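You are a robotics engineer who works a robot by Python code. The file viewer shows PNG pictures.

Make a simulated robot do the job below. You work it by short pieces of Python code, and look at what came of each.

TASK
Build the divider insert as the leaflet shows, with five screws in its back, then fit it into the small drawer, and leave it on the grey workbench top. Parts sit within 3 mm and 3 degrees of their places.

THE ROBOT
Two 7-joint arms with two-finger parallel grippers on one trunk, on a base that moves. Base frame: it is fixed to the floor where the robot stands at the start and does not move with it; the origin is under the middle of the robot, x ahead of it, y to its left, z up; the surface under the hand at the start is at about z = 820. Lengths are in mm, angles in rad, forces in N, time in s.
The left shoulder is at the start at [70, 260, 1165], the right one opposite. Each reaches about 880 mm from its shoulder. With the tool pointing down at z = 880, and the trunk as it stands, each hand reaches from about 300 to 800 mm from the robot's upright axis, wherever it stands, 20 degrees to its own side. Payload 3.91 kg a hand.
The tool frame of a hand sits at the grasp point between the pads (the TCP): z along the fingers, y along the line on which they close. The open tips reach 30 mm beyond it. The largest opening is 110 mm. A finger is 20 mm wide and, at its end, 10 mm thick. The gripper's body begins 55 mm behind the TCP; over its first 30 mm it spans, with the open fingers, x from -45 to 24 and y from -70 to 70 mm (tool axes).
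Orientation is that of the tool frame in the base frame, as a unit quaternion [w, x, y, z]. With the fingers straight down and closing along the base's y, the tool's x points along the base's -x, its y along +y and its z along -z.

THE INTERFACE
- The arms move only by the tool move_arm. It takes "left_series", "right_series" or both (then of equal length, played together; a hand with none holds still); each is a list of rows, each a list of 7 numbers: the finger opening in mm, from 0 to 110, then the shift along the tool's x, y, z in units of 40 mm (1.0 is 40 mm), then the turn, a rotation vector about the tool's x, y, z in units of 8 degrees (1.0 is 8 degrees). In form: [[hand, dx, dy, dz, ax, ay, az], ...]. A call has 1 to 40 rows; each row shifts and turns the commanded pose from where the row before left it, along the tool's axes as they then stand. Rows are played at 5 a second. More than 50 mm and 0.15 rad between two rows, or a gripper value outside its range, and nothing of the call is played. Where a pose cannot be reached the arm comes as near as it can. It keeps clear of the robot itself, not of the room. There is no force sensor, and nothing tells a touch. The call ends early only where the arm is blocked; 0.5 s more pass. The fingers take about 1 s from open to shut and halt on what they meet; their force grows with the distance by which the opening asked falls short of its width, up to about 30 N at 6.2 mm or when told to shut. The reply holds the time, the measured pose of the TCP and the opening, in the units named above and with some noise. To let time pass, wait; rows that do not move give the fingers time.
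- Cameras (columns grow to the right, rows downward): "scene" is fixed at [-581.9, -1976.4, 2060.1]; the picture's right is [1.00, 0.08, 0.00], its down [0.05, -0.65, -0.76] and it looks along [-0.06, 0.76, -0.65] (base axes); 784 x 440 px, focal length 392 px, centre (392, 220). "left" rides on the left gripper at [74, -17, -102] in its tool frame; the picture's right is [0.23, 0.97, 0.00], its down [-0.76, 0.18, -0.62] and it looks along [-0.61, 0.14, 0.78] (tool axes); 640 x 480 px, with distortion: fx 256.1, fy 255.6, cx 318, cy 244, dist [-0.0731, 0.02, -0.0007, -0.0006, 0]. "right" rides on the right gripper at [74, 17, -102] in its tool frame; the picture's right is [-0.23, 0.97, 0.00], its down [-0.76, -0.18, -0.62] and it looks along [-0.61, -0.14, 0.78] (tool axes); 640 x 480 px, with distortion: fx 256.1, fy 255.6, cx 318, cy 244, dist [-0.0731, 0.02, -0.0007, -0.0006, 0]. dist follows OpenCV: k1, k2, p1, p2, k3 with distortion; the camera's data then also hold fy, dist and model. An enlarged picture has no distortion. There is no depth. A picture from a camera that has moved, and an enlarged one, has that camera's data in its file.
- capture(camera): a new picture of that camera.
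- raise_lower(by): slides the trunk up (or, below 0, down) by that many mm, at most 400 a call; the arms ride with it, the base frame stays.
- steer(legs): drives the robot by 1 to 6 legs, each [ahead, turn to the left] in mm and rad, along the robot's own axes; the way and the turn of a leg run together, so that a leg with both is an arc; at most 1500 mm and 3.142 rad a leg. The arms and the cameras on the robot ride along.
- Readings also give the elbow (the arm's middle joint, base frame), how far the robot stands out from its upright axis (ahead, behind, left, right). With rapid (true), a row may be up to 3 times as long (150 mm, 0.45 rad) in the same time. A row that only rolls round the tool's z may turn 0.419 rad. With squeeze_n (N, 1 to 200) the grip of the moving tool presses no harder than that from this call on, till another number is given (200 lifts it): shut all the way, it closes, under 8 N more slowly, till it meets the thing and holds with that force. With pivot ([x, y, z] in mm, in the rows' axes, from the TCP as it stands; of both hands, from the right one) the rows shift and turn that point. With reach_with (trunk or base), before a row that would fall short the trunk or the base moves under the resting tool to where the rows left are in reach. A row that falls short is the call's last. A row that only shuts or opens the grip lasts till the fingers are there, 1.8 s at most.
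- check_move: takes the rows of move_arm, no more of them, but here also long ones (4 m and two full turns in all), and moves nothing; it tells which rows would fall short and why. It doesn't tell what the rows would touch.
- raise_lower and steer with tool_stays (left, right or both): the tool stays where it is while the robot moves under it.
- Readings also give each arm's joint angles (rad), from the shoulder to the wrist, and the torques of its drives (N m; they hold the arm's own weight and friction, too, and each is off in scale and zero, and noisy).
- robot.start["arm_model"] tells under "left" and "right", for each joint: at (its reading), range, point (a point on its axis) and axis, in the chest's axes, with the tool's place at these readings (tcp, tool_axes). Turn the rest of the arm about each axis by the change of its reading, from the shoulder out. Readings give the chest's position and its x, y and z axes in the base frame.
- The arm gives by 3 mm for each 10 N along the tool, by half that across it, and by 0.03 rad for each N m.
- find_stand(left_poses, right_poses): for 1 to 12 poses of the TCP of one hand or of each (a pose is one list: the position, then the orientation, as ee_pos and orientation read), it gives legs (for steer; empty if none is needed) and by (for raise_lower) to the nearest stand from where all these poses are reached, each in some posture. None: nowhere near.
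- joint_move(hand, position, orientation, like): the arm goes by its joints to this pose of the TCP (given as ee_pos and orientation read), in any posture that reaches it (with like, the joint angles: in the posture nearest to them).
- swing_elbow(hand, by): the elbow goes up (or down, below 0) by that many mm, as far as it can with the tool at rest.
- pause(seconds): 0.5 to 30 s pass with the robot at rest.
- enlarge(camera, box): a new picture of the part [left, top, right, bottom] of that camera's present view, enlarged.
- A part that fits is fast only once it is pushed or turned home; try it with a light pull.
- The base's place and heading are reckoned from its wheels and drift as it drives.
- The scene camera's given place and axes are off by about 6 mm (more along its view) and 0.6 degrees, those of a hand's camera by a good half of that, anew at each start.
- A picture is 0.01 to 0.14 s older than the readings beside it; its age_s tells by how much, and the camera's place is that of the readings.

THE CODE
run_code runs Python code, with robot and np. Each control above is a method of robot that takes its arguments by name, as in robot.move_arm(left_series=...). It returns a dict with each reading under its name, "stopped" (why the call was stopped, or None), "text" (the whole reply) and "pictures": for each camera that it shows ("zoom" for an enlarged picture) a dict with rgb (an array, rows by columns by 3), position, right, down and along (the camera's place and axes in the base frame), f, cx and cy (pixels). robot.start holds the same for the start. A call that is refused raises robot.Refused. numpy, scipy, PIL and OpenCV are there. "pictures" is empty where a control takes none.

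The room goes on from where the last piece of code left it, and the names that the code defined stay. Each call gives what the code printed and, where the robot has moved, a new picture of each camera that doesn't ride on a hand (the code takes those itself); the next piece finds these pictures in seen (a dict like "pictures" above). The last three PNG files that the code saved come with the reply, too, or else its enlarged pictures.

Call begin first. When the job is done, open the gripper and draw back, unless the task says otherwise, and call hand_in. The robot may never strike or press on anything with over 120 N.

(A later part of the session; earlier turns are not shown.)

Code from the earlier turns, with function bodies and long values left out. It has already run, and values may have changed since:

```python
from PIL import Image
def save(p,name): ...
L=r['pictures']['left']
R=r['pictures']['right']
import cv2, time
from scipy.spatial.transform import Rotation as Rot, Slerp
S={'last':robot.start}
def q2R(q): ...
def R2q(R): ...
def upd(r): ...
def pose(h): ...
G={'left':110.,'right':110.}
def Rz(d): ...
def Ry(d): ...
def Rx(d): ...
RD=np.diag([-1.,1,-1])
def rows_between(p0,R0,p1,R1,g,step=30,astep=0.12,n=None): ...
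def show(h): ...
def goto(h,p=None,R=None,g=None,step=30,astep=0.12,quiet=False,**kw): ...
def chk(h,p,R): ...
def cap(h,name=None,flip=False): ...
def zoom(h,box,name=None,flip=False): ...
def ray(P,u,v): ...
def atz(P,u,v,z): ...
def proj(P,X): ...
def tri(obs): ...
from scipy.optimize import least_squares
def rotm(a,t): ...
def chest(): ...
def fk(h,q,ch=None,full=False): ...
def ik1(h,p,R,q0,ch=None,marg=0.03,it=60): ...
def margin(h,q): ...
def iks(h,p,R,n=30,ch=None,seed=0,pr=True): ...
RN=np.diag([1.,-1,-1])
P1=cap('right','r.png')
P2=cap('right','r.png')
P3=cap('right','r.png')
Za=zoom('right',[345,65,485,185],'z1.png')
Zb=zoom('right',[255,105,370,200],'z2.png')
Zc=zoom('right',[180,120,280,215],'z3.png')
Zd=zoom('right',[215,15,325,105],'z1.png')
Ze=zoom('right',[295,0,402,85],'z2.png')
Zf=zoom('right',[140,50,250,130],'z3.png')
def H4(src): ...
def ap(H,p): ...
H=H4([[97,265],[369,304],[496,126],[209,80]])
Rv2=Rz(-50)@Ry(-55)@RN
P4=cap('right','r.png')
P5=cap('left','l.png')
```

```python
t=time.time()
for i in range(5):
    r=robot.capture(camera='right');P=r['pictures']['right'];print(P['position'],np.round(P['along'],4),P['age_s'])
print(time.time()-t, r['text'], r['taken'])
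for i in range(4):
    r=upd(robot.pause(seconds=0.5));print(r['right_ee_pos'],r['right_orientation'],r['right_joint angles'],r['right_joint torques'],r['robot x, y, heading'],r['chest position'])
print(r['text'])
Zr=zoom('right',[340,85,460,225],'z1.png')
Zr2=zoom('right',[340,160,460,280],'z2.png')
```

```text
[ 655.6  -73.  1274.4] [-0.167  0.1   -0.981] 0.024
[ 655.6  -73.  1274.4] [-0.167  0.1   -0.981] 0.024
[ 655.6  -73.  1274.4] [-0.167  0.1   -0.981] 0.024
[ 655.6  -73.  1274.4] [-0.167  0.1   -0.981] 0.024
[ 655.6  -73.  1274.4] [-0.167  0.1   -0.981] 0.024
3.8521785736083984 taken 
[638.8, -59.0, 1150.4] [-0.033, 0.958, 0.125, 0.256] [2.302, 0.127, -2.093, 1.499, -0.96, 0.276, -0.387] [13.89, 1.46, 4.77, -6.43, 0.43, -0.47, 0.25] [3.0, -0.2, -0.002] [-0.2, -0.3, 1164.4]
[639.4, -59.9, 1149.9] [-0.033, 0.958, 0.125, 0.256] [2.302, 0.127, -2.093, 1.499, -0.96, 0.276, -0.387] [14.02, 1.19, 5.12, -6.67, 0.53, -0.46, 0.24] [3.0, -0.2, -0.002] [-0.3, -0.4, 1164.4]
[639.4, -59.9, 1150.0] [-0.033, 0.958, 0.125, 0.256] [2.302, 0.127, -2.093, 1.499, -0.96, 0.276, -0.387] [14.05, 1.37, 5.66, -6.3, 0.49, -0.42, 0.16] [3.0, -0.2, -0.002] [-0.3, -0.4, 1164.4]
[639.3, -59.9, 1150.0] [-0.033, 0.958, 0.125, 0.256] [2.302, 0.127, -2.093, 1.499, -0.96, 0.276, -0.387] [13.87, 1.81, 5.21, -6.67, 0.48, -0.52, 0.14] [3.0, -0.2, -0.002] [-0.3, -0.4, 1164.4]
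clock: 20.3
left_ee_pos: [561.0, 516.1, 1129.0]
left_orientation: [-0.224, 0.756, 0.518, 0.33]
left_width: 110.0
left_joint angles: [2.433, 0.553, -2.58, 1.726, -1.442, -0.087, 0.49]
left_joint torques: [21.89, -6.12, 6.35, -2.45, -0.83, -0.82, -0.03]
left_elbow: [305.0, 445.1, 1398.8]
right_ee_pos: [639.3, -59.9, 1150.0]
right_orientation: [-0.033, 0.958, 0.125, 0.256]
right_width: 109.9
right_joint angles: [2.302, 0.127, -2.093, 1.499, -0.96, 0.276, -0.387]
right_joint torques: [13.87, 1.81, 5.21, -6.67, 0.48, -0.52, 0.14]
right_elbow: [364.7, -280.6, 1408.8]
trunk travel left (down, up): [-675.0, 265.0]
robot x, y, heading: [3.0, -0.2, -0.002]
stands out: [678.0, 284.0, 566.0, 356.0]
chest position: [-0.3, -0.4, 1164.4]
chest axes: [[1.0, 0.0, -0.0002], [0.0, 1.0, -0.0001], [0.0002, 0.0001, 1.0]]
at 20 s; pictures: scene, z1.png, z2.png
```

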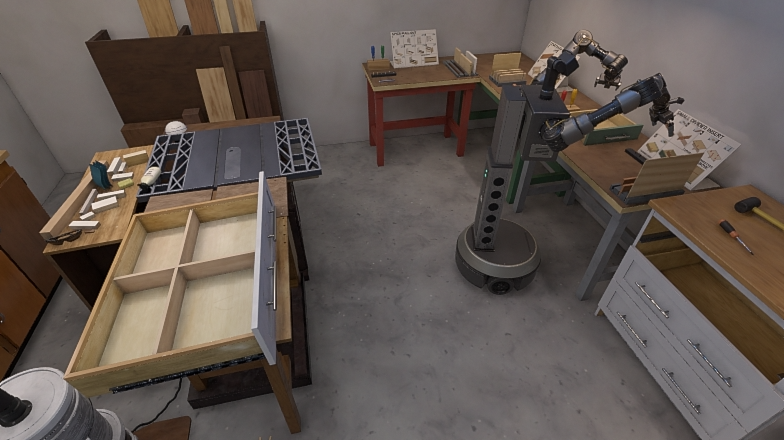

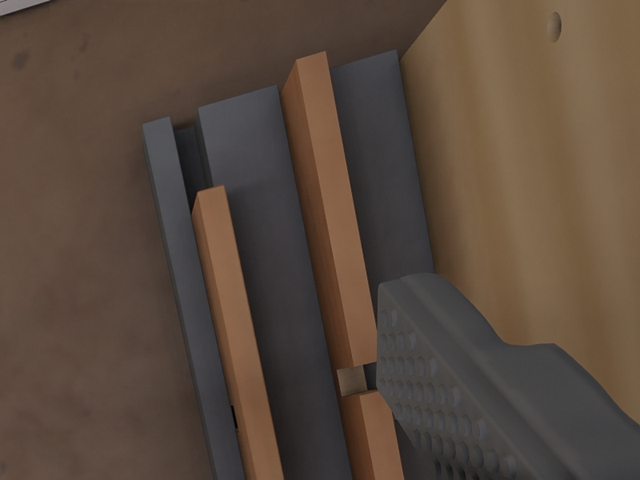

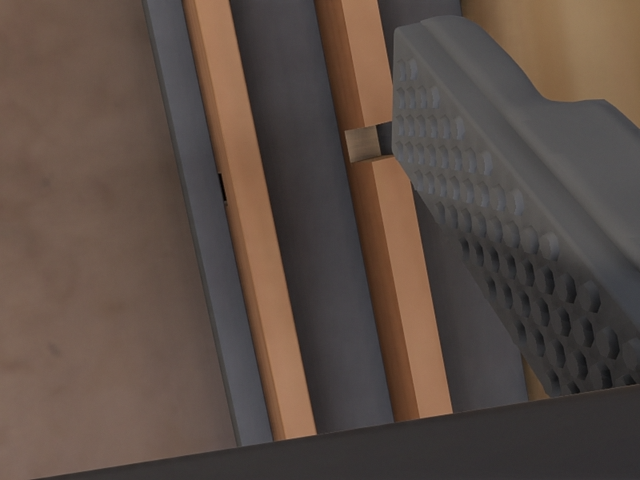

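```python
CAM={'left':(np.array([74,-17,-102.]),None),'right':(np.array([74,17,-102.]),None)}
for h,P in (('left',L),('right',R)):
    Rc=np.c_[P['right'],P['down'],P['along']]; p=np.array(robot.start[h+'_ee_pos'])
    print(h,RD.T@(P['position']-p)); print((RD.T@Rc).T)
TH=14.7
RB=Rz(TH)
def B(p): return RB.T@np.asarray(p,float)
def W(u,v=None,z=None): return RB@np.array(u if v is None else [u,v,z],float)
pts={
'leafTL':[(P1,161,64),(P2,127,35)],
'leafBR':[(P2,477,187),(P3,468,164),(P4,406,58)],
'leafBL':[(P4,174,128),(R,556,168)],
'stripR':[(P1,327,231),(P2,330,234),(P3,321,212),(P4,269,116)],
'drawerfrontTopFar':[(P1,152,183),(P2,130,180),(P3,117,160),(P4,35,66),(L,336,287)],
'drawerfrontTopNear':[(P1,79,408),(P2,34,462),(P3,68,422),(P4,115,298),(L,326,28)],
'backTopFar':[(P1,594,44),(R,334,257)],
'backhole':[(P1,548,174),(P2,616,171),(P3,592,162),(P4,525,175)],
'longFarTop':[(P4,399,99),(R,356,235)],
'crossFarTop':[(P4,369,138),(R,372,208)],
}
for k,o in pts.items():
    X,e=tri(o);print(k,B(X),e)
print('red',B(atz(P5,70,95,1020)),B(atz(P5,139,159,880)))
```

```text
left [  71.9  -17.4 -102.5]
[[ 0.227  0.974 -0.001]
 [-0.762  0.177 -0.622]
 [-0.606  0.142  0.783]]
right [  72.8   16.2 -100.1]
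[[-0.226  0.974  0.001]
 [-0.761 -0.177 -0.624]
 [-0.608 -0.141  0.782]]
leafTL [ 934.657   41.004 1091.965] [0.96, 0.96]
leafBR [ 825.017 -368.879  827.357] [1.06, 1.05, 1.97]
leafBL [801.554  42.828 846.844] [8.04, 8.04]
stripR [ 785.017 -131.863  833.648] [0.36, 1.14, 1.54, 2.6]
drawerfrontTopFar [929.243 210.826 906.925] [1.89, 3.95, 1.05, 4.61, 1.46]
drawerfrontTopNear [530.434 195.715 905.337] [3.11, 3.21, 1.57, 3.89, 4.3]
backTopFar [ 608.931 -292.9   1130.021] [30.86, 30.86]
backhole [ 638.834 -309.783 1073.475] [9.59, 25.58, 24.93, 56.27]
longFarTop [ 740.837 -328.235  892.819] [4.09, 4.09]
crossFarTop [ 697.753 -279.798  894.437] [3.02, 3.02]
red [ 551.419  578.661 1020.   ] [546.441 586.906 880.   ]
at 20 s; pictures: none, as the robot has not moved
```

```python
CMD={}
def settle(t=0.5): return upd(robot.pause(seconds=t))
def sync(*hs,t=0.6):
    settle(t)
    for h in hs or ('left','right'): CMD[h]=pose(h)
def integ(p,R,rows):
    p=p.copy();R=R.copy()
    for r in rows:
        p=p+R@(np.array(r[1:4])*40);R=R@Rot.from_rotvec(np.radians(np.array(r[4:7])*8)).as_matrix()
    return p,R
def play(h,rows,**kw):
    for i in range(0,len(rows),40):
        r=upd(robot.move_arm(**{h+'_series':rows[i:i+40]},**kw))
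        CMD[h]=integ(*CMD[h],rows[i:i+40]); G[h]=rows[i:i+40][-1][0]
        if r['stopped']: break
        if 'short' in r['text']: print('SHORT:',[l for l in r['text'].split('\n') if 'short' in l]); r['stopped']='short'; break
    return r
def err(h):
    p,R=pose(h);return B(p-CMD[h][0]),B(np.degrees(Rot.from_matrix(R@CMD[h][1].T).as_rotvec()))
def st(h):
    p,R=pose(h);r=S['last'];e=err(h)
    print(h[0].upper(),'B',B(p).round(1),'x',B(R[:,0]).round(2),'z',B(R[:,2]).round(3),'w',r[h+'_width'],'err',e[0].round(1),e[1].round(2),'q',np.round(r[h+'_joint angles'],2))
def mv(h,p=None,R=None,g=None,d=None,step=30,astep=0.13,n=None,wait=0,quiet=False,check=True,**kw):
    """p,R,d in bench frame"""
    p0,R0=CMD[h]
    p1=p0.copy() if p is None else W(p)
    if d is not None: p1=p1+W(d)
    R1=R0 if R is None else RB@R
    rows=rows_between(p0,R0,p1,R1,G[h] if g is None else g,step,astep,n)
    if check and (np.linalg.norm(p1-p0)>25 or np.linalg.norm(Rot.from_matrix(R0.T@R1).as_rotvec())>0.1):
        c=robot.check_move(**{h+'_series':rows_between(p0,R0,p1,R1,rows[0][0],n=min(40,len(rows)))})
        if 'every row is in reach' not in c['text']: raise RuntimeError(c['text'])
    r=play(h,rows,**kw)
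    if r['stopped']: st(h); raise RuntimeError('stopped: '+str(r['stopped']))
    if wait: settle(wait)
    if not quiet: st(h)
    return r
def grip(h,g,**kw):
    r=play(h,[[float(g),0,0,0,0,0,0]],**kw); return r
def cmdB(h): return B(CMD[h][0]),RB.T@CMD[h][1]
def poseB(h):
    p,R=pose(h);return B(p),RB.T@R
sync()
for h in ('left','right'):
    P=cap(h);p,Rr=pose(h);Rc=np.c_[P['right'],P['down'],P['along']]
    print(h,Rr.T@(P['position']-p)); print(np.round((Rr.T@Rc).T,4))
mv('right',[600,-130,1150],Ry(-30)@RN,wait=0.5)
mv('left',[620,300,1180],Rz(0)@Ry(-20)@RN,wait=0.5)
for h in ('left','right'):
    P=cap(h,h+'.png');p,Rr=pose(h);Rc=np.c_[P['right'],P['down'],P['along']]
    print(h,Rr.T@(P['position']-p)); print(np.round((Rr.T@Rc).T,4))
```

```text
left [  75.067  -16.421 -103.18 ]
[[ 0.228  0.974  0.001]
 [-0.761  0.179 -0.623]
 [-0.607  0.141  0.782]]
right [  74.146   16.421 -101.653]
[[-0.225  0.974  0.001]
 [-0.763 -0.176 -0.622]
 [-0.605 -0.141  0.783]]
R B [ 601.3 -129.4 1152.4] x [0.87 0.   0.5 ] z [ 0.499  0.001 -0.867] w 109.9 err [1.3 0.6 2.4] [-0.04  0.08  0.16] q [ 2.3  -0.05 -2.02  1.42 -1.01  0.29 -0.28]
L B [ 619.7  299.5 1180.2] x [ 0.94 -0.01  0.34] z [ 0.342 -0.001 -0.94 ] w 110.0 err [-0.3 -0.5  0.2] [ 0.04  0.03 -0.34] q [ 2.68  0.8  -2.42  1.75 -1.31  0.4  -0.56]
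left [  74.412  -16.793 -103.07 ]
[[ 0.227  0.974  0.001]
 [-0.762  0.178 -0.623]
 [-0.607  0.141  0.782]]
right [  70.933   17.086 -101.194]
[[-0.226  0.974  0.001]
 [-0.763 -0.176 -0.622]
 [-0.606 -0.142  0.783]]
at 25 s; pictures: scene, left.png, right.png
```

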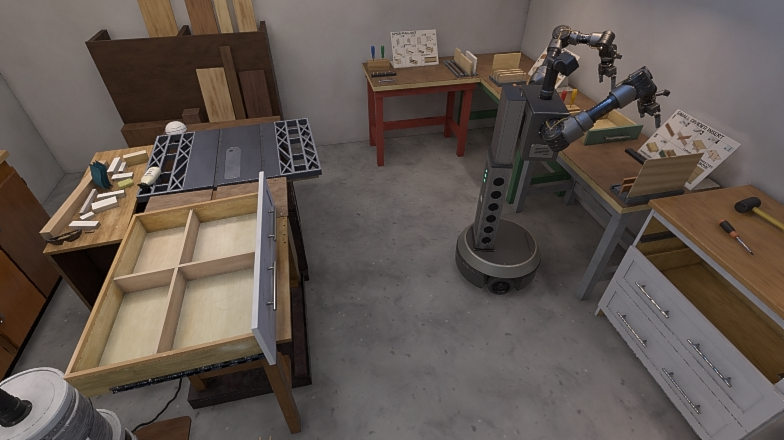

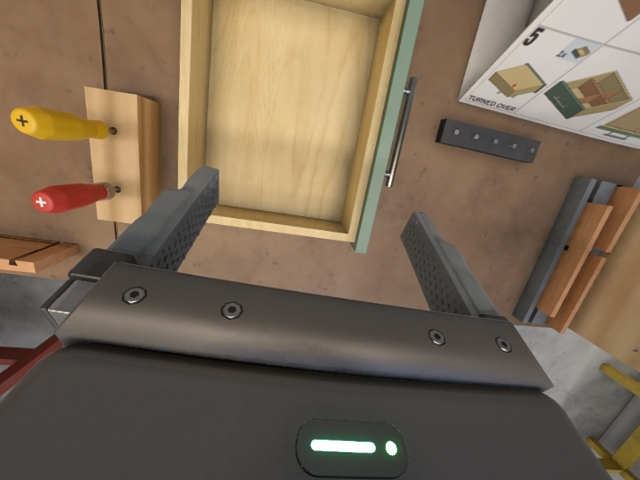

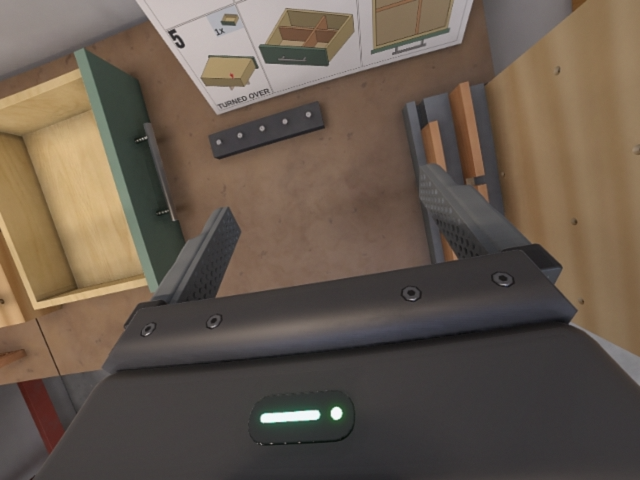

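```python
ref=None
for i in range(10):
    r=settle(1.0);P=cap('right');p,Rr=pose('right')
    g=cv2.cvtColor(P['rgb'],cv2.COLOR_RGB2GRAY).astype(np.float32)[20:160,180:420]
    if ref is None: ref=g
    sh=cv2.phaseCorrelate(ref,g)[0]
    print(r['clock'],p,P['position'],(P['position']-(p+Rr@CAM['right'][0])).round(1),[round(float(a),4) for a in P['along']],np.round(sh,2),(fk('right',r['right_joint angles'])[0]).round(1),r['chest position'])
print(CMD['right'][0])
```

```text
26.5 [ 614.5   27.4 1152.4] [ 629.5   13.9 1275.5] [-2.2 -0.6 -2.2] [-0.166, 0.1017, -0.9809] [0. 0.] [ 612.4   26.  1150.8] [-0.3, -0.4, 1164.4]
27.5 [ 614.5   27.4 1152.3] [ 629.6   13.9 1275.5] [-2.1 -0.6 -2.1] [-0.1661, 0.1017, -0.9809] [-0.02  0.  ] [ 612.4   26.  1150.8] [-0.3, -0.4, 1164.4]
28.5 [ 614.5   27.4 1152.3] [ 629.5   13.9 1275.5] [-2.2 -0.6 -2.1] [-0.1661, 0.1017, -0.9809] [-0.    0.01] [ 612.4   26.  1150.8] [-0.3, -0.4, 1164.4]
29.5 [ 614.5   27.4 1152.4] [ 629.5   13.9 1275.5] [-2.2 -0.6 -2.2] [-0.166, 0.1017, -0.9809] [-0.01  0.02] [ 612.4   26.  1150.8] [-0.3, -0.4, 1164.4]
30.5 [ 614.5   27.4 1152.4] [ 629.6   13.9 1275.5] [-2.1 -0.6 -2.2] [-0.1661, 0.1017, -0.9809] [ 0.01 -0.01] [ 612.4   26.  1150.8] [-0.3, -0.4, 1164.4]
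31.5 [ 614.5   27.4 1152.3] [ 629.5   13.9 1275.5] [-2.2 -0.6 -2.1] [-0.1661, 0.1017, -0.9809] [-0.01 -0.  ] [ 612.4   26.  1150.8] [-0.3, -0.4, 1164.4]
32.5 [ 614.5   27.4 1152.3] [ 629.5   13.9 1275.5] [-2.2 -0.6 -2.1] [-0.1661, 0.1016, -0.9809] [-0.01 -0.  ] [ 612.4   26.  1150.8] [-0.3, -0.4, 1164.4]
33.5 [ 614.5   27.4 1152.4] [ 629.6   13.9 1275.5] [-2.1 -0.6 -2.2] [-0.166, 0.1017, -0.9809] [-0.03  0.01] [ 612.4   26.  1150.8] [-0.3, -0.4, 1164.4]
34.5 [ 614.5   27.4 1152.3] [ 629.6   13.9 1275.5] [-2.1 -0.6 -2.1] [-0.1661, 0.1017, -0.9809] [-0.02 -0.02] [ 612.4   26.  1150.8] [-0.3, -0.4, 1164.4]
35.5 [ 614.5   27.4 1152.3] [ 629.5   13.9 1275.5] [-2.2 -0.6 -2.1] [-0.1661, 0.1017, -0.9809] [-0.01 -0.01] [ 612.4   26.  1150.8] [-0.3, -0.4, 1164.4]
[ 613.349   26.51  1150.   ]
at 35 s; pictures: scene
```

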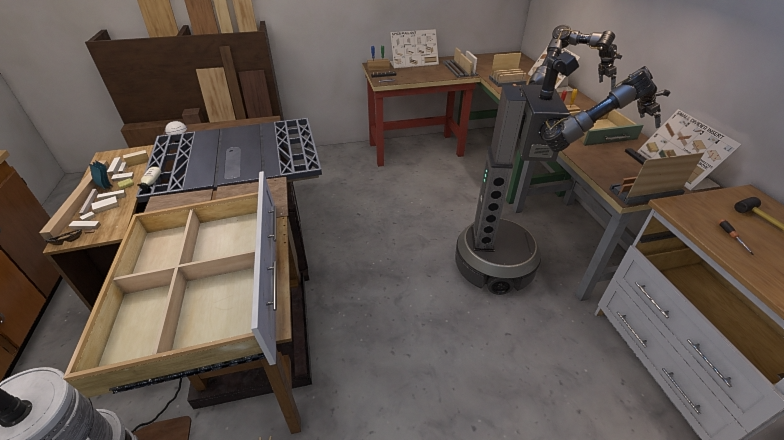

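```python
Pr=cap('right');Pl=cap('left')
SC=[]
for (a,b) in zip([(219,142),(240,136),(262,129),(285,122),(308,115)],[(457,132),(476,137),(495,142),(514,147),(531,151)]):
    X,e=tri([(Pr,*a),(Pl,*b)]);SC.append(X);print(B(X),e)
SC=np.array(SC)
def viewpose(h,T,R,dist,uv=(320,130)):
    """bench-frame TCP position such that bench point T is seen at uv at distance dist"""
    Rc=MOUNT[h];d=Rc@np.array([(uv[0]-318)/256,(uv[1]-244)/256,1]);d/=np.linalg.norm(d)
    return np.array(T)-R@(CAM[h][0]+d*dist)
MOUNT={}
for h,s in (('left',1),('right',-1)):
    M=np.c_[[0.2268*s,0.9739,0],[-0.7620,0.1775*s,-0.6225],[-0.6065,0.1412*s,0.7825]];U,_,Vt=np.linalg.svd(M);MOUNT[h]=U@Vt
Tc=B(SC[2])
def body_pts(p,R):
    loc=np.array([[x,y,z] for x in (-45,24) for y in (-70,70) for z in (-55,-130)]+[[0,y,30] for y in (-65,65)]+[[95,y,z] for y in (-40,40) for z in (-85,-125)]+[[0,0,-200]])
    return p+loc@R.T
for yaw,tilt,roll,dist in [(0,-30,0,300),(0,-10,0,300),(0,-50,0,300),(40,-20,0,300),(-40,-20,0,300),(80,-10,15,300),(-80,-10,-15,300),(0,-25,25,300),(0,-25,-25,300),(0,-20,0,220)]:
    Rr=Rz(yaw)@Ry(tilt)@Rx(roll)@RN
    p=viewpose('right',Tc,Rr,dist);bp=body_pts(p,Rr);print(yaw,tilt,roll,p.round(),bp.min(0).round(),bp.max(0).round())
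```

```text
[757.398  49.814 843.475] [0.4, 0.4]
[758.337  10.671 843.019] [0.3, 0.3]
[759.787 -29.542 843.312] [0.74, 0.74]
[760.886 -70.283 844.584] [0.96, 0.96]
[ 763.117 -109.464  843.47 ] [1.06, 1.06]
0 -30 0 [ 665.  -27. 1006.] [561. -97. 980.] [ 705.   43. 1180.]
0 -10 0 [ 727.  -27. 1029.] [660. -97. 999.] [ 806.   43. 1226.]
0 -50 0 [615. -27. 964.] [462. -97. 945.] [ 638.   43. 1117.]
40 -20 0 [ 709.  -70. 1020.] [ 597. -179.  992.] [ 781.   -0. 1208.]
-40 -20 0 [ 711.   14. 1020.] [600. -56. 992.] [ 783.  123. 1208.]
80 -10 15 [ 800.  -69. 1023.] [ 731. -149.  978.] [ 901.   10. 1213.]
-80 -10 -15 [ 804.   11. 1022.] [735. -69. 977.] [ 905.   90. 1212.]
0 -25 25 [ 687. -107.  999.] [ 584. -226.  949.] [ 748.  -36. 1163.]
0 -25 -25 [688.  52. 997.] [585. -20. 948.] [ 748.  170. 1161.]
0 -20 0 [703. -24. 941.] [616. -94. 913.] [ 763.   46. 1129.]
at 35 s; pictures: none, as the robot has not moved
```

```python
OBS={'back':([395,-395,820],[770,-345,1125]),'rack':([400,-400,820],[770,-255,900]),'drawer':([525,160,820],[935,520,912]),'wall':([990,-2000,0],[2000,2000,3000]),'table':([385,-420,0],[1000,2000,820]),'drivers':([490,540,820],[690,630,1040]),'chest':([400,-1500,0],[1000,-430,1000])}
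for i,z in enumerate(range(820,1100,20)): OBS['leaf%d'%i]=([805+(z-820)*0.47,-375,z],[990,50,z+20])
def hand_pts(h,g=110):
    s=-17 if h=='left' else 17
    a=[[x,y,z] for x in (-45,-10,24) for y in (-70,-35,0,35,70) for z in (-55,-90,-130)]
    a+=[[x,y*(g/2+12),z] for x in (-10,10) for y in (-1,1) for z in (30,0,-30)]
    a+=[[x,s+y,z] for x in (60,98) for y in (-25,25) for z in (-85,-125)]
    a+=[[45*np.cos(t),45*np.sin(t),z] for t in np.arange(0,6.28,0.785) for z in (-160,-200,-240)]
    return np.array(a,float)
def clear(h,p,R,g=110,skip=()):
    X=p+hand_pts(h,g)@R.T;best=(1e9,None)
    for k,(lo,hi) in OBS.items():
        if k in skip: continue
        d=np.linalg.norm(np.maximum(0,np.maximum(np.array(lo)-X,X-np.array(hi))),axis=1).min()
        if d<best[0]: best=(round(float(d),1),k)
    return best
def pathclear(h,p1,R1,g=110,skip=()):
    p0,R0=cmdB(h);sl=Slerp([0,1],Rot.from_matrix([R0,R1]))
    return min(clear(h,p0+(np.array(p1)-p0)*t,sl(t).as_matrix(),g,skip) for t in np.linspace(0,1,15))
def boxfor(P,X,m=14,minw=107):
    uv=proj(P,X);lo=uv.min(0)-m;hi=uv.max(0)+m;c=(lo+hi)/2;w=max(hi[0]-lo[0],(hi[1]-lo[1])*4/3,minw);hh=w*3/4
    c=np.clip(c,[w/2,hh/2],[640-w/2,480-hh/2])
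    return [round(c[0]-w/2),round(c[1]-hh/2),round(c[0]+w/2),round(c[1]+hh/2)]
CAL={'left':[],'right':[]}
def calview(h,yaw,tilt,roll,dist,uv=(320,110)):
    Rr=Rz(yaw)@Ry(tilt)@Rx(roll)@RN;p=viewpose(h,Tc,Rr,dist,uv);c=pathclear(h,p,Rr)
    if c[0]<35: print('skip',yaw,tilt,roll,c);return
    try: mv(h,p,Rr,wait=1.0,quiet=True)
    except RuntimeError as e: print('skip',yaw,tilt,roll,str(e)[:110]);return
    P=cap(h);Z=zoom(h,boxfor(P,SC));r={k:v for k,v in S['last'].items() if k!='pictures'}
    CAL[h].append(dict(P=P,Z=Z,r=r,cmd=CMD[h]));print(yaw,tilt,roll,dist,err(h)[0].round(1),err(h)[1].round(2))
mv('left',[560,420,1200],Rz(0)@Ry(-10)@RN)
for a in [(0,-30,0,300),(0,-10,0,300),(0,-50,0,300),(40,-25,0,300),(70,-25,0,320),(40,-45,0,250),(0,-25,25,300),(-40,-25,0,300),(-60,-15,0,330),(0,-25,-20,320),(0,-25,0,230),(0,-25,0,400)]: calview('right',*a)
save(CAL['right'][3]['Z'],'z1.png');save(CAL['right'][-2]['Z'],'z2.png')
```

```text
Traceback (most recent call last):
  File "code21", line 33, in <module>
    mv('left',[560,420,1200],Rz(0)@Ry(-10)@RN)
    ~~^^^^^^^^^^^^^^^^^^^^^^^^^^^^^^^^^^^^^^^^
  File "code18", line 33, in mv
    if 'every row is in reach' not in c['text']: raise RuntimeError(c['text'])
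                                                 ^^^^^^^^^^^^^^^^^^^^^^^^^^^^^
RuntimeError: left hand would fall short: row 4, 5 (row 4: joint 3, 5 at its end (1 is at the shoulder); short by 21.0 mm and 0.035 rad; another posture of the arm reaches the last pose; with reach_with the robot looks for a place from which the rows are in reach)
at 35 s; pictures: scene
```

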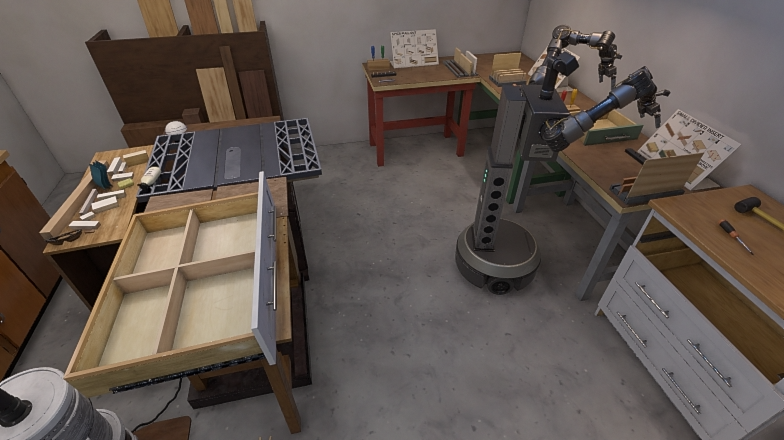

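```python
mv('left',[660,380,1150],Rz(0)@Ry(-30)@RN)
for a in [(0,-30,0,300),(0,-10,0,300),(0,-50,0,300),(40,-25,0,300),(70,-25,0,320),(40,-45,0,250),(0,-25,25,300),(-40,-25,0,300),(-60,-15,0,330),(0,-25,-20,320),(0,-25,0,230),(0,-25,0,400)]: calview('right',*a)
save(CAL['right'][3]['Z'],'z1.png');save(CAL['right'][-2]['Z'],'z2.png')
```

```text
L B [ 661.   378.5 1151.5] x [ 0.87 -0.    0.5 ] z [ 0.495  0.003 -0.869] w 110.0 err [ 1.  -1.5  1.5] [0.13 0.31 0.07] q [ 2.63  1.03 -2.38  1.69 -1.29  0.13 -0.77]
0 -30 0 300 [-0.4  2.2  0.6] [-0.07  0.09  0.27]
skip 0 -10 0 right hand would fall short: row 1, 2, 3 (row 1: joint 2 at its end (1 is at the shoulder); short by 12.0 mm a
0 -50 0 300 [-1.1  1.   0.1] [ 0.19 -0.   -0.16]
40 -25 0 300 [0.1 1.5 1. ] [ 0.12 -0.18 -0.05]
skip 70 -25 0 right hand would fall short: row 5 (row 5: joint 3 at its end (1 is at the shoulder); short by 8.0 mm and 0.07
40 -45 0 250 [0.3 2.1 0.5] [-0.1   0.14 -0.12]
0 -25 25 300 [-0.5  0.9  1.1] [ 0.25 -0.09  0.11]
skip -40 -25 0 right hand would fall short: row 5, 6, 7, 8 (row 5: joint 2 at its end (1 is at the shoulder); short by 17.0 m
skip -60 -15 0 right hand would fall short: row 5, 6, 7, 8, 9, 10 (row 5: joint 2 at its end (1 is at the shoulder); short by
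skip 0 -25 -20 right hand would fall short: row 4, 5, 6, 7 (row 4: joint 2 at its end (1 is at the shoulder); short by 10.0 m
skip 0 -25 0 right hand would fall short: row 4 (row 4: joint 2 at its end (1 is at the shoulder); short by 14.0 mm and 0.0
skip 0 -25 0 right hand would fall short: row 5 (row 5: the arm would meet the robot's body; short by 9.0 mm and 0.035 rad;
at 49 s; pictures: scene, z1.png, z2.png
```

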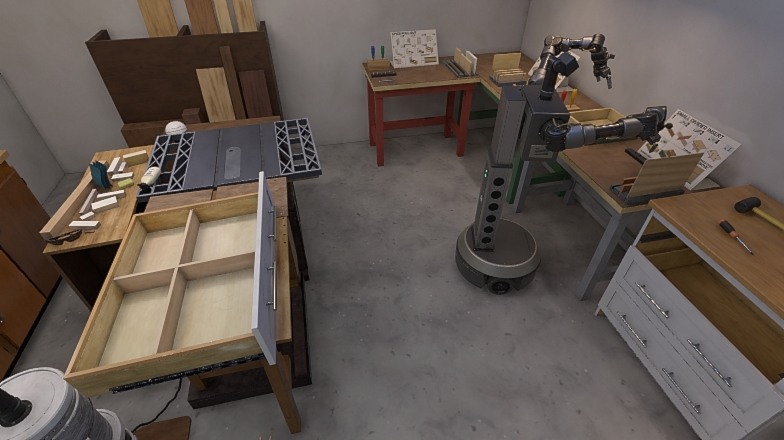

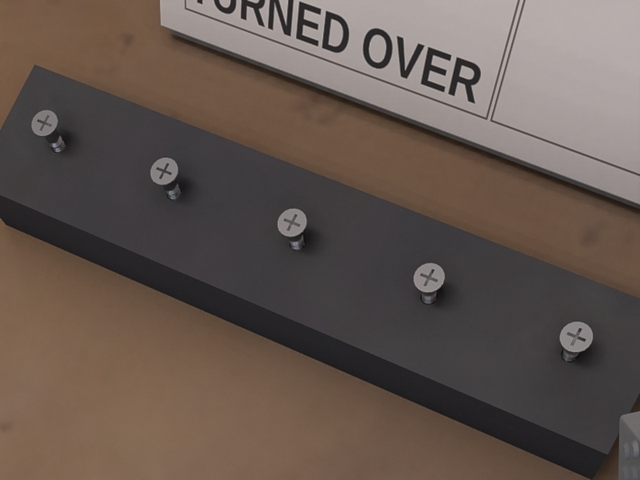

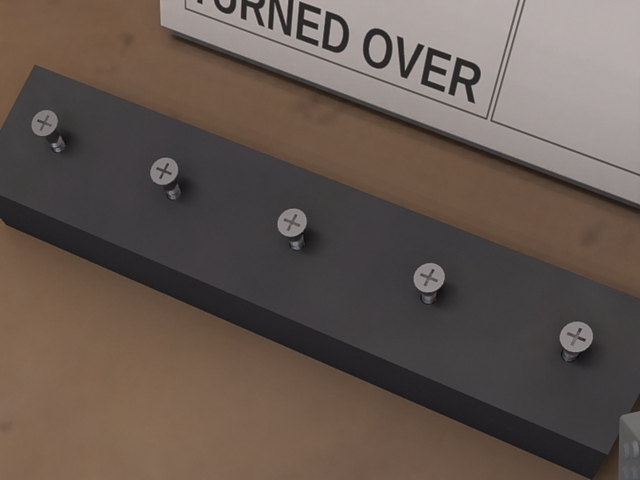

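```python
def jac(h,q,ch):
    P,Rr,pts,axs=fk(h,q,ch,True);return np.c_[np.cross(axs,P-pts)/300,axs].T
SEED={'right':[[2.0,0.1,-2.0,1.4,-1.0,0.4,0],[1.5,0.3,-1.2,1.5,-1.0,-0.4,0],[0.8,0.3,0,1.5,0,-0.8,0]],'left':[[2.0,0.1,-2.0,1.4,-1.0,0.4,0],[1.5,0.3,-1.2,1.5,-1.0,-0.4,0],[0.8,0.3,0,1.5,0,-0.8,0]]}
def bestq(h,p,R,ch=None,j7=False,seeds=None):
    best=(-1,None)
    for s in seeds or SEED[h][:2]:
        q,e=ik1(h,p,R,s,ch,marg=0.0)
        if e>0: continue
        f=lambda q:margin(h,q)[:7 if j7 else 6].min()
        for sg in (1,-1):
            qq=q.copy();n0=None
            for k in range(25):
                n=np.linalg.svd(jac(h,qq,ch))[2][-1]
                n*=sg*np.sign(n[2]+1e-9) if n0 is None else np.sign(n@n0);n0=n
                q2,e=ik1(h,p,R,qq+0.12*n,ch,marg=0.0,it=6)
                if e>0 or f(q2)<f(qq)-1e-3: break
                qq=q2
            if f(qq)>best[0]: best=(f(qq),qq)
        if best[0]>0.15: break
    return best
t=time.time()
for cz in (1165,1290,1400):
    ch=(np.array([0,0,cz]),np.eye(3));print('chest',cz)
    for z in (860,1020):
        print(' z',z)
        for x in (350,450,550,650,720):
            print('  x',x,[round(float(bestq('right',np.array([x,y,z]),RN,ch)[0]),2) for y in (-350,-200,-100,0,100,200)])
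print(time.time()-t)
```

```text
chest 1165
 z 860
  x 350 [0.11, 0.09, 0.21, 0.29, 0.09, -1.0]
  x 450 [0.35, 0.39, 0.43, 0.34, 0.13, -1.0]
  x 550 [0.36, 0.41, 0.4, 0.31, 0.0, -1.0]
  x 650 [0.34, 0.34, 0.35, 0.05, -1.0, -1.0]
  x 720 [-1.0, -1.0, -1.0, -1.0, -1.0, -1.0]
 z 1020
  x 350 [0.04, 0.03, 0.15, 0.38, 0.15, -1.0]
  x 450 [0.25, 0.39, 0.48, 0.39, 0.15, -1.0]
  x 550 [0.26, 0.34, 0.41, 0.3, 0.0, -1.0]
  x 650 [0.2, 0.26, 0.27, 0.04, -1.0, -1.0]
  x 720 [-1.0, -1.0, -1.0, -1.0, -1.0, -1.0]
chest 1290
 z 860
  x 350 [0.36, 0.34, 0.39, 0.3, 0.1, -1.0]
  x 450 [0.45, 0.44, 0.41, 0.33, 0.11, -1.0]
  x 550 [0.43, 0.42, 0.44, 0.27, -1.0, -1.0]
  x 650 [0.41, 0.41, 0.24, -1.0, -1.0, -1.0]
  x 720 [-1.0, -1.0, -1.0, -1.0, -1.0, -1.0]
 z 1020
  x 350 [0.07, 0.05, 0.18, 0.31, 0.1, -1.0]
  x 450 [0.3, 0.4, 0.43, 0.35, 0.13, -1.0]
  x 550 [0.31, 0.37, 0.41, 0.31, 0.01, -1.0]
  x 650 [0.3, 0.35, 0.32, 0.07, -1.0, -1.0]
  x 720 [-1.0, -1.0, -1.0, -1.0, -1.0, -1.0]
chest 1400
 z 860
  x 350 [0.58, 0.47, 0.42, 0.33, 0.13, -1.0]
  x 450 [0.56, 0.5, 0.48, 0.33, 0.08, -1.0]
  x 550 [0.56, 0.53, 0.45, 0.12, -1.0, -1.0]
  x 650 [-1.0, -1.0, -1.0, -1.0, -1.0, -1.0]
  x 720 [-1.0, -1.0, -1.0, -1.0, -1.0, -1.0]
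 z 1020
  x 350 [0.24, 0.22, 0.34, 0.28, 0.09, -1.0]
  x 450 [0.4, 0.4, 0.42, 0.33, 0.12, -1.0]
  x 550 [0.41, 0.43, 0.4, 0.29, -1.0, -1.0]
  x 650 [0.39, 0.39, 0.32, -1.0, -1.0, -1.0]
  x 720 [-1.0, -1.0, -1.0, -1.0, -1.0, -1.0]
8.21288537979126
at 49 s; pictures: none, as the robot has not moved
```

```python
mv('right',[520,-200,1100],Rz(-15)@Ry(-25)@RN)
mv('left',[600,200,1120],Rz(-15)@Ry(-25)@RN)
upd(robot.raise_lower(by=100))
r=upd(robot.steer(legs=[[110,0],[0,float(np.radians(TH))]]))
sync();print(S['last']['text'])
st('left');st('right')
Pr=cap('right','r.png');Pl=cap('left','l.png')
```

```text
R B [ 518.8 -198.9 1102.8] x [ 0.87 -0.23  0.43] z [ 0.413 -0.111 -0.904] w 109.9 err [-1.2  1.1  2.8] [-0.14 -0.27  0.05] q [ 2.25  0.14 -1.91  1.8  -1.22  0.16  0.08]
L B [ 599.2  199.8 1120. ] x [ 0.88 -0.24  0.42] z [ 0.407 -0.103 -0.908] w 110.0 err [-0.8 -0.2 -0. ] [ 0.47  0.06 -0.07] q [ 2.5   0.81 -2.22  2.04 -1.18  0.18 -0.43]
clock: 58.4
left_ee_pos: [531.9, 467.4, 1220.9]
left_orientation: [-0.03, 0.969, 0.12, 0.213]
left_width: 110.0
left_joint angles: [2.498, 0.806, -2.22, 2.033, -1.178, 0.178, -0.428]
left_joint torques: [17.51, -7.1, 8.52, -2.4, 0.49, -0.57, 0.01]
left_elbow: [222.9, 563.0, 1476.8]
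right_ee_pos: [657.9, 79.4, 1201.8]
right_orientation: [-0.027, 0.969, 0.121, 0.214]
right_width: 109.9
right_joint angles: [2.246, 0.136, -1.915, 1.794, -1.218, 0.162, 0.08]
right_joint torques: [13.52, 1.44, 6.26, -4.94, 0.1, -0.46, 0.19]
right_elbow: [540.0, -179.3, 1494.5]
trunk travel left (down, up): [-775.0, 165.0]
robot x, y, heading: [108.5, -4.5, 0.252]
stands out: [596.0, 284.0, 596.0, 348.0]
chest position: [107.5, -0.6, 1264.3]
chest axes: [[0.9678, 0.2518, -0.0003], [-0.2518, 0.9678, -0.0001], [0.0002, 0.0002, 1.0]]
L B [ 633.1  317.1 1220.9] x [ 0.91 -0.01  0.42] z [ 0.42   0.003 -0.907] w 110.0 err [0. 0. 0.] [0. 0. 0.] q [ 2.5   0.81 -2.22  2.03 -1.18  0.18 -0.43]
R B [ 656.5  -90.1 1201.8] x [ 0.91 -0.01  0.42] z [ 0.421 -0.003 -0.907] w 109.9 err [0. 0. 0.] [0. 0. 0.] q [ 2.25  0.14 -1.92  1.79 -1.22  0.16  0.08]
at 58 s; pictures: scene, r.png, l.png
```

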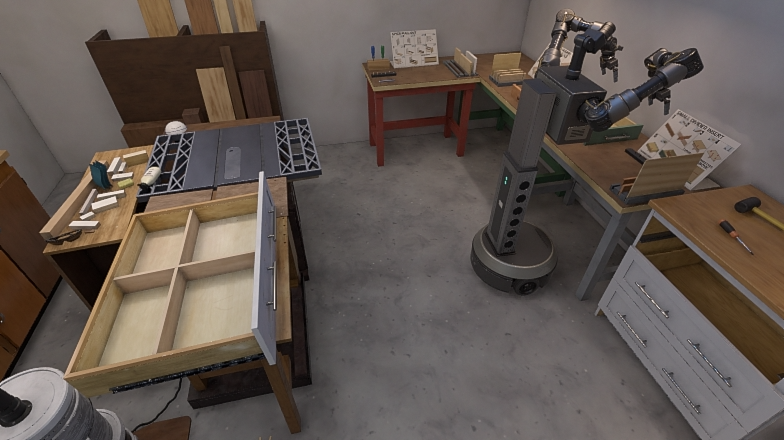

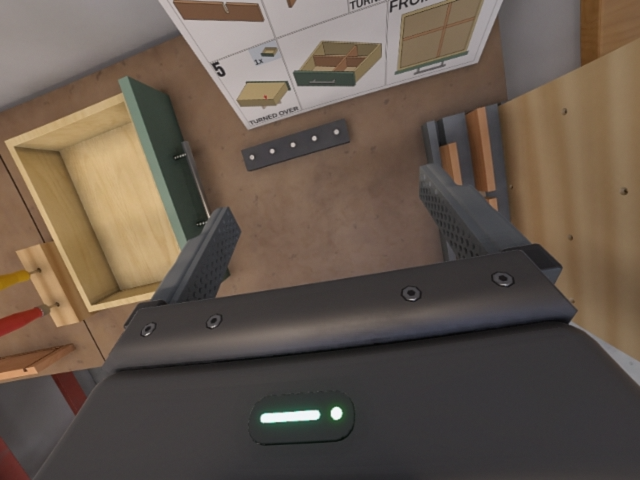

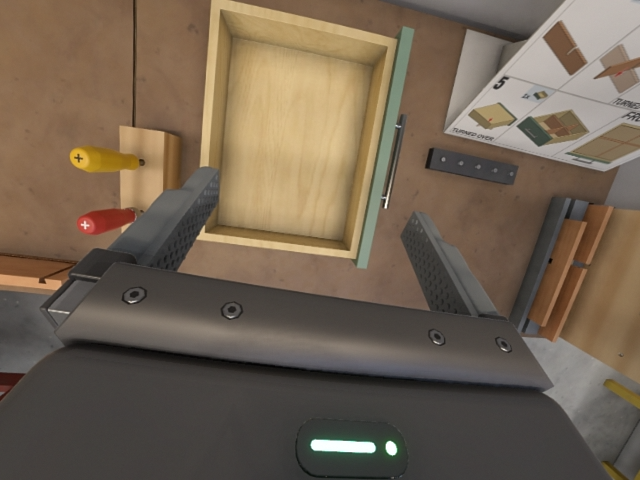

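```python
SC=np.array([tri([(Pr,*a),(Pl,*b)])[0] for (a,b) in zip([(251,157),(272,151),(293,145),(315,138),(337,131)],[(443,159),(461,163),(478,166),(495,170),(511,173)])])
print([B(x) for x in SC]);Tc=B(SC[2])
CAL={'left':[],'right':[]}
for a in [(0,-30,0,300),(0,-10,0,300),(0,-55,0,300),(40,-25,0,300),(75,-25,0,320),(110,-20,0,330),(70,-50,0,250),(40,-45,0,250),(0,-25,25,300),(-30,-15,15,300),(-60,-5,20,330),(-90,0,25,330),(0,-25,-10,320),(0,-25,0,230),(0,-25,0,400),(10,-65,0,330),(20,-35,10,350)]: calview('right',*a)
```

```text
[array([757.651,  51.666, 844.839]), array([759.026,  10.37 , 843.971]), array([761.31 , -29.754, 842.712]), array([763.24 , -71.361, 842.42 ]), array([ 766.144, -111.941,  841.286])]
0 -30 0 300 [ 2.1  2.4 -2.6] [ 0.15 -0.17 -0.26]
0 -10 0 300 [ 1.7  1.2 -3. ] [ 0.09 -0.19 -0.16]
skip 0 -55 0 right hand would fall short: row 7 (row 7: joint 2, 5 at its end (1 is at the shoulder); short by 10.0 mm and 
40 -25 0 300 [ 0.8  0.5 -1.6] [-0.22 -0.11 -0.26]
75 -25 0 320 [ 1.3  1.3 -1.8] [ 0.13 -0.16  0.11]
skip 110 -20 0 (34.5, 'leaf8')
skip 70 -50 0 (0.0, 'back')
40 -45 0 250 [ 0.7 -0.6 -1. ] [ 0.14 -0.22 -0.14]
0 -25 25 300 [ 0.8 -0.2 -1.2] [ 0.14 -0.08  0.09]
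-30 -15 15 300 [-0.1  1.6 -0.4] [ 0.1   0.16 -0.22]
-60 -5 20 330 [ 1.1  0.3 -0.4] [-0.01 -0.33 -0.18]
-90 0 25 330 [ 0.8  0.5 -1.8] [ 0.12 -0.14  0.06]
0 -25 -10 320 [ 0.1  0.2 -1.4] [-0.02  0.21  0.13]
0 -25 0 230 [-0.  -0.4 -0. ] [ 0.1  -0.17  0.15]
0 -25 0 400 [ 1.   0.2 -0.7] [ 0.1  -0.17  0.15]
skip 10 -65 0 right hand would fall short: row 6, 7 (row 6: joint 2, 5 at its end (1 is at the shoulder); short by 30.0 mm a
20 -35 10 350 [ 2.9 -1.4 -1.5] [ 0.14 -0.02 -0.38]
at 94 s; pictures: scene, 194_zoom.png, 199_zoom.png, 205_zoom.png
```

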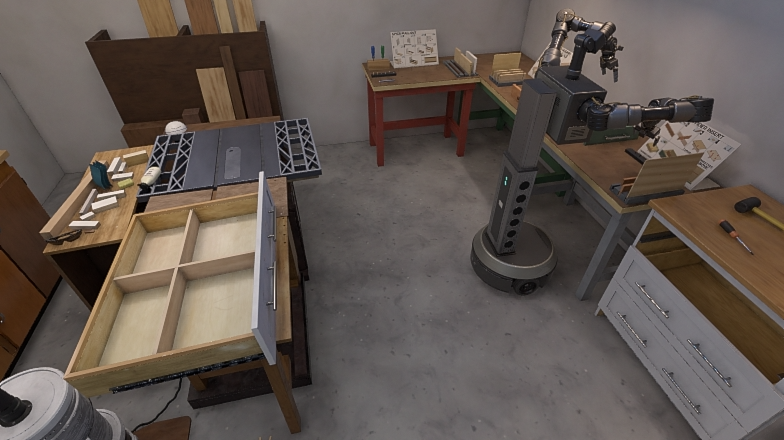

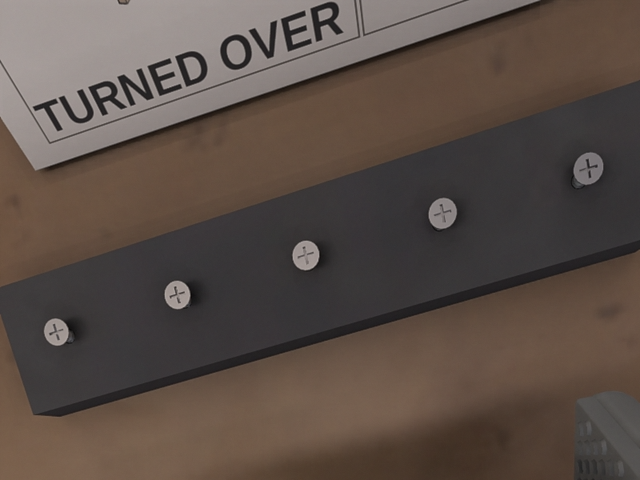

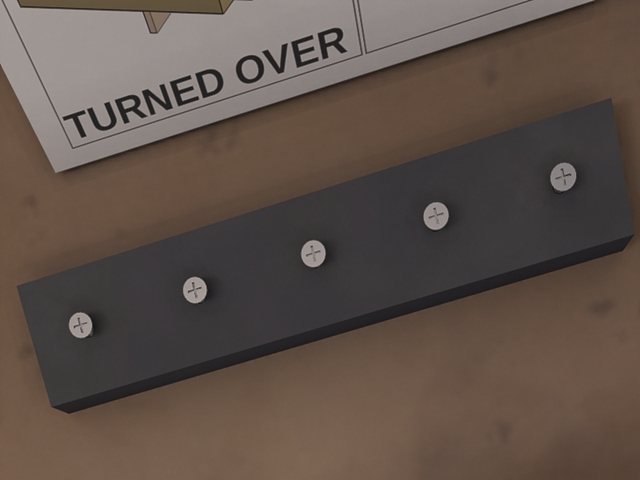

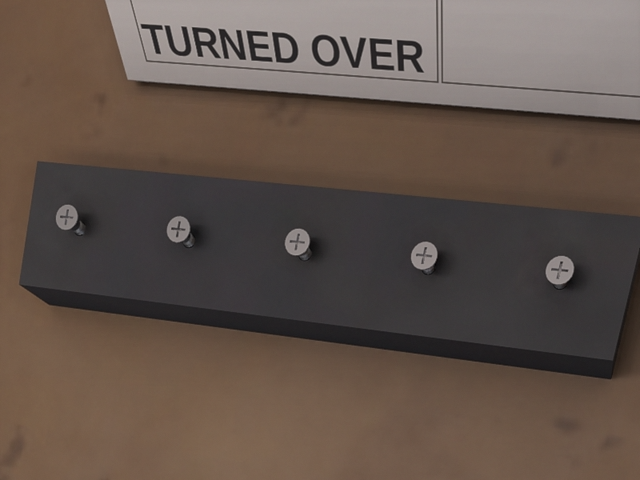

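```python
print(B(S['last']['right_elbow']),[B(x).round() for x in fk('right',S['last']['right_joint angles'],full=True)[2]])
mv('right',[600,-250,1220],Ry(-25)@RN)
mv('right',[600,-400,1240],Ry(-25)@RN)
for a in [(0,-30,0,400),(0,-30,0,300),(0,-10,0,300),(0,-48,0,300),(-40,-25,0,300),(-75,-25,0,320),(-100,-20,0,330),(-70,-45,0,280),(-40,-45,0,250),(0,-25,-25,300),(30,-15,-15,300),(60,-5,-20,330),(90,0,-25,330),(0,-25,10,320),(0,-25,0,230),(-20,-35,-10,350)]: calview('left',*a)
save(CAL['left'][3]['P'],'l.png')
```

```text
[ 517.319 -428.81  1335.8  ] [array([ 174., -216., 1266.]), array([ 174., -289., 1266.]), array([ 273., -339., 1290.]), array([ 519., -431., 1338.]), array([ 548., -213., 1256.]), array([ 550., -183., 1185.]), array([ 577., -164., 1141.])]
R B [ 601.3 -248.7 1217.7] x [ 0.9  -0.    0.43] z [ 0.426  0.006 -0.905] w 109.9 err [ 1.3  1.3 -2.3] [ 0.37 -0.21 -0.02] q [ 2.4   0.57 -1.98  2.19 -1.23  0.16  0.01]
R B [ 600.8 -398.6 1239.7] x [ 0.9  -0.    0.43] z [ 0.426  0.003 -0.905] w 109.9 err [ 0.8  1.4 -0.3] [ 0.28 -0.19 -0.15] q [ 2.56  0.92 -2.17  2.09 -1.28  0.22 -0.46]
0 -30 0 400 [-1.3  1.8 -1.5] [-0.03  0.19  0.16]
0 -30 0 300 [ 0.2 -0.7 -0.1] [-0.03  0.19  0.16]
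0 -10 0 300 [-0.8  1.2  0.9] [-0.16 -0.16  0.05]
0 -48 0 300 [-0.9 -0.6  0.4] [-0.27 -0.03  0.02]
-40 -25 0 300 [ 0.5  0.4 -1.1] [-0.31 -0.06  0.29]
-75 -25 0 320 [ 0.2  0.4 -0.8] [-0.18  0.04  0.01]
-100 -20 0 330 [-1.2 -0.4 -0.1] [ 0.05  0.06 -0.1 ]
-70 -45 0 280 [-0.3  0.1 -1. ] [-0.18 -0.06 -0.22]
skip -40 -45 0 (24.0, 'drawer')
0 -25 -25 300 [-0.   0.  -1.6] [ 0.05 -0.07 -0.03]
30 -15 -15 300 [ 0.3 -0.8  1. ] [-0.18  0.09 -0.06]
60 -5 -20 330 [ 0.1 -0.3 -0.7] [-0.08  0.4   0.12]
90 0 -25 330 [-1.3 -1.2  0.8] [-0.08  0.13  0.02]
0 -25 10 320 [-1.1  0.  -1.1] [-0.29 -0.22  0.14]
0 -25 0 230 [ 0.4 -0.1 -0.7] [-0.15 -0.14  0.22]
-20 -35 -10 350 [-1.6  0.2 -2.8] [-0.14 -0.02 -0.02]
at 139 s; pictures: scene, l.png
```

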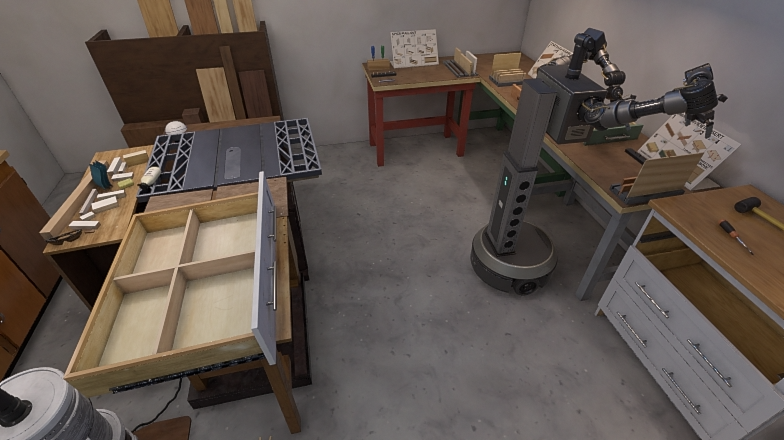

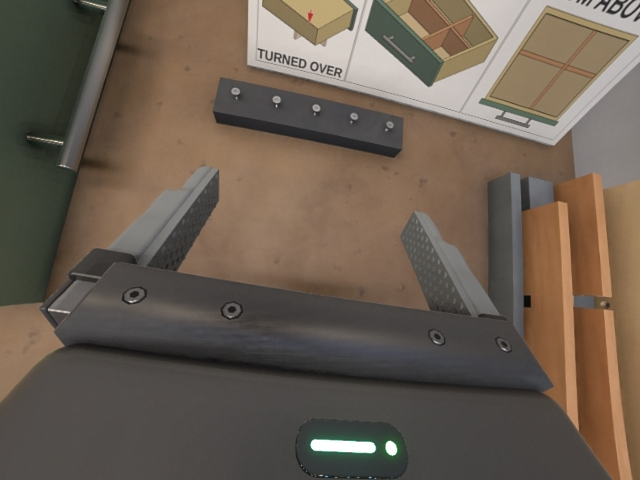

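```python
def heads(Z,X,rad=3.6):
    g=cv2.GaussianBlur(cv2.cvtColor(Z['rgb'],cv2.COLOR_RGB2GRAY),(0,0),0.8);out=[]
    for x in X:
        u,v=proj(Z,x)[0];rp=rad*Z['f']/((x-Z['position'])@Z['along']);w=int(rp*3.2)
        x0,y0=max(0,int(u-w)),max(0,int(v-w));sub=g[y0:int(v+w),x0:int(u+w)]
        if sub.size<100: out.append([np.nan]*2);continue
        k=max(3,int(rp*0.45))|1
        cl=cv2.morphologyEx(sub,cv2.MORPH_CLOSE,cv2.getStructuringElement(cv2.MORPH_ELLIPSE,(k,k)))
        k=int(rp*1.1)|1
        op=cv2.morphologyEx(cl,cv2.MORPH_OPEN,cv2.getStructuringElement(cv2.MORPH_ELLIPSE,(k,k)))
        th=(np.median(sub)+op.max())/2
        m=(cl>th).astype(np.uint8);m=cv2.morphologyEx(m,cv2.MORPH_OPEN,cv2.getStructuringElement(cv2.MORPH_ELLIPSE,(k,k)))
        n,lab,stt,cen=cv2.connectedComponentsWithStats(m)
        c=[i for i in range(1,n) if 0.5<stt[i,4]/(np.pi*rp*rp)<1.6 and stt[i,0]>0 and stt[i,1]>0 and stt[i,0]+stt[i,2]<sub.shape[1] and stt[i,1]+stt[i,3]<sub.shape[0]]
        if not c: out.append([np.nan]*2);continue
        i=min(c,key=lambda i:np.hypot(*(cen[i]+[x0-u,y0-v])));out.append(cen[i]+[x0,y0])
    return np.array(out)
tiles=[]
for h in CAL:
    for c in CAL[h]:
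        c['uv']=heads(c['Z'],SC);im=c['Z']['rgb'].copy()
        for u,v in c['uv']:
            if u==u: cv2.circle(im,(int(round(u)),int(round(v))),5,(255,0,0),-1)
        tiles.append(cv2.resize(im,(256,192),interpolation=cv2.INTER_AREA))
while len(tiles)%6: tiles.append(tiles[0]*0)
Image.fromarray(np.vstack([np.hstack(tiles[i:i+6]) for i in range(0,len(tiles),6)])).save('t.png')
def toolfrom(h,c,mode):
    Z=c['Z'];Rc=np.c_[Z['right'],Z['down'],Z['along']];U,_,Vt=np.linalg.svd(Rc@MOUNT[h].T);Rt=U@Vt
    if mode=='cam': return Z['position']-Rt@CAM[h][0],Rt
    if mode=='read': return np.array(c['r'][h+'_ee_pos']),q2R(c['r'][h+'_orientation'])
    if mode=='cmd': return c['cmd']
    if mode=='fk': return fk(h,c['r'][h+'_joint angles'],(np.array(c['r']['chest position']),np.array(c['r']['chest axes']).T))
def resid(x,h,mode):
    X=x[6:21].reshape(5,3);out=[]
    for c in CAL[h]:
        p,Rt=toolfrom(h,c,mode);Rc=Rt@Rot.from_rotvec(x[3:6]).as_matrix()@MOUNT[h]
        Z=dict(c['Z'],position=p+Rt@(CAM[h][0]+x[:3]),right=Rc[:,0],down=Rc[:,1],along=Rc[:,2])
        e=(proj(Z,X)-c['uv'])*((X-Z['position'])@Z['along'])[:,None]/Z['f'];out.append(np.nan_to_num(e).ravel())
    return np.concatenate(out)
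for h in CAL:
    for mode in ('cam','read','cmd','fk'):
        s=least_squares(resid,np.r_[np.zeros(6),SC.ravel()],args=(h,mode),x_scale=np.r_[1,1,1,.003,.003,.003,np.ones(15)])
        print(h,mode,'rms',np.sqrt(np.mean(s.fun**2)).round(3),s.x[:3],np.degrees(s.x[3:6]),B(s.x[6:9]),B(s.x[18:21]))
```

```text
left cam rms 0.459 [-0.24  -2.007  3.821] [-0.645 -0.425  0.112] [755.115  52.808 849.736] [ 761.277 -106.114  849.888]
left read rms 0.693 [-4.003 -1.543  4.191] [-0.34   0.206 -1.237] [752.578  52.903 848.728] [ 762.387 -105.639  850.224]
left cmd rms 0.623 [1.375 1.158 6.432] [ 0.12 -0.85 -0.61] [753.917  52.861 850.614] [ 762.358 -104.857  849.817]
left fk rms 0.752 [-4.003 -1.123  4.013] [-0.263  0.045 -0.888] [753.092  53.265 847.178] [ 762.326 -106.375  848.156]
right cam rms 0.624 [-1.623 -3.838 -0.931] [0.018 0.031 0.017] [754.098  53.381 847.977] [ 761.137 -106.469  847.822]
right read rms 0.676 [ 0.895 -1.948  0.606] [ 1.008 -0.389 -3.703] [749.184  52.234 847.619] [ 766.508 -105.782  850.03 ]
right cmd rms 0.8 [-2.883 -2.174  2.79 ] [-0.256 -0.017  2.53 ] [756.     50.712 851.962] [ 756.424 -106.071  850.643]
right fk rms 0.549 [-0.681 -3.334 -0.996] [ 0.606 -0.098 -2.63 ] [750.803  53.276 847.691] [ 765.252 -106.244  849.166]
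at 139 s; pictures: t.png
```

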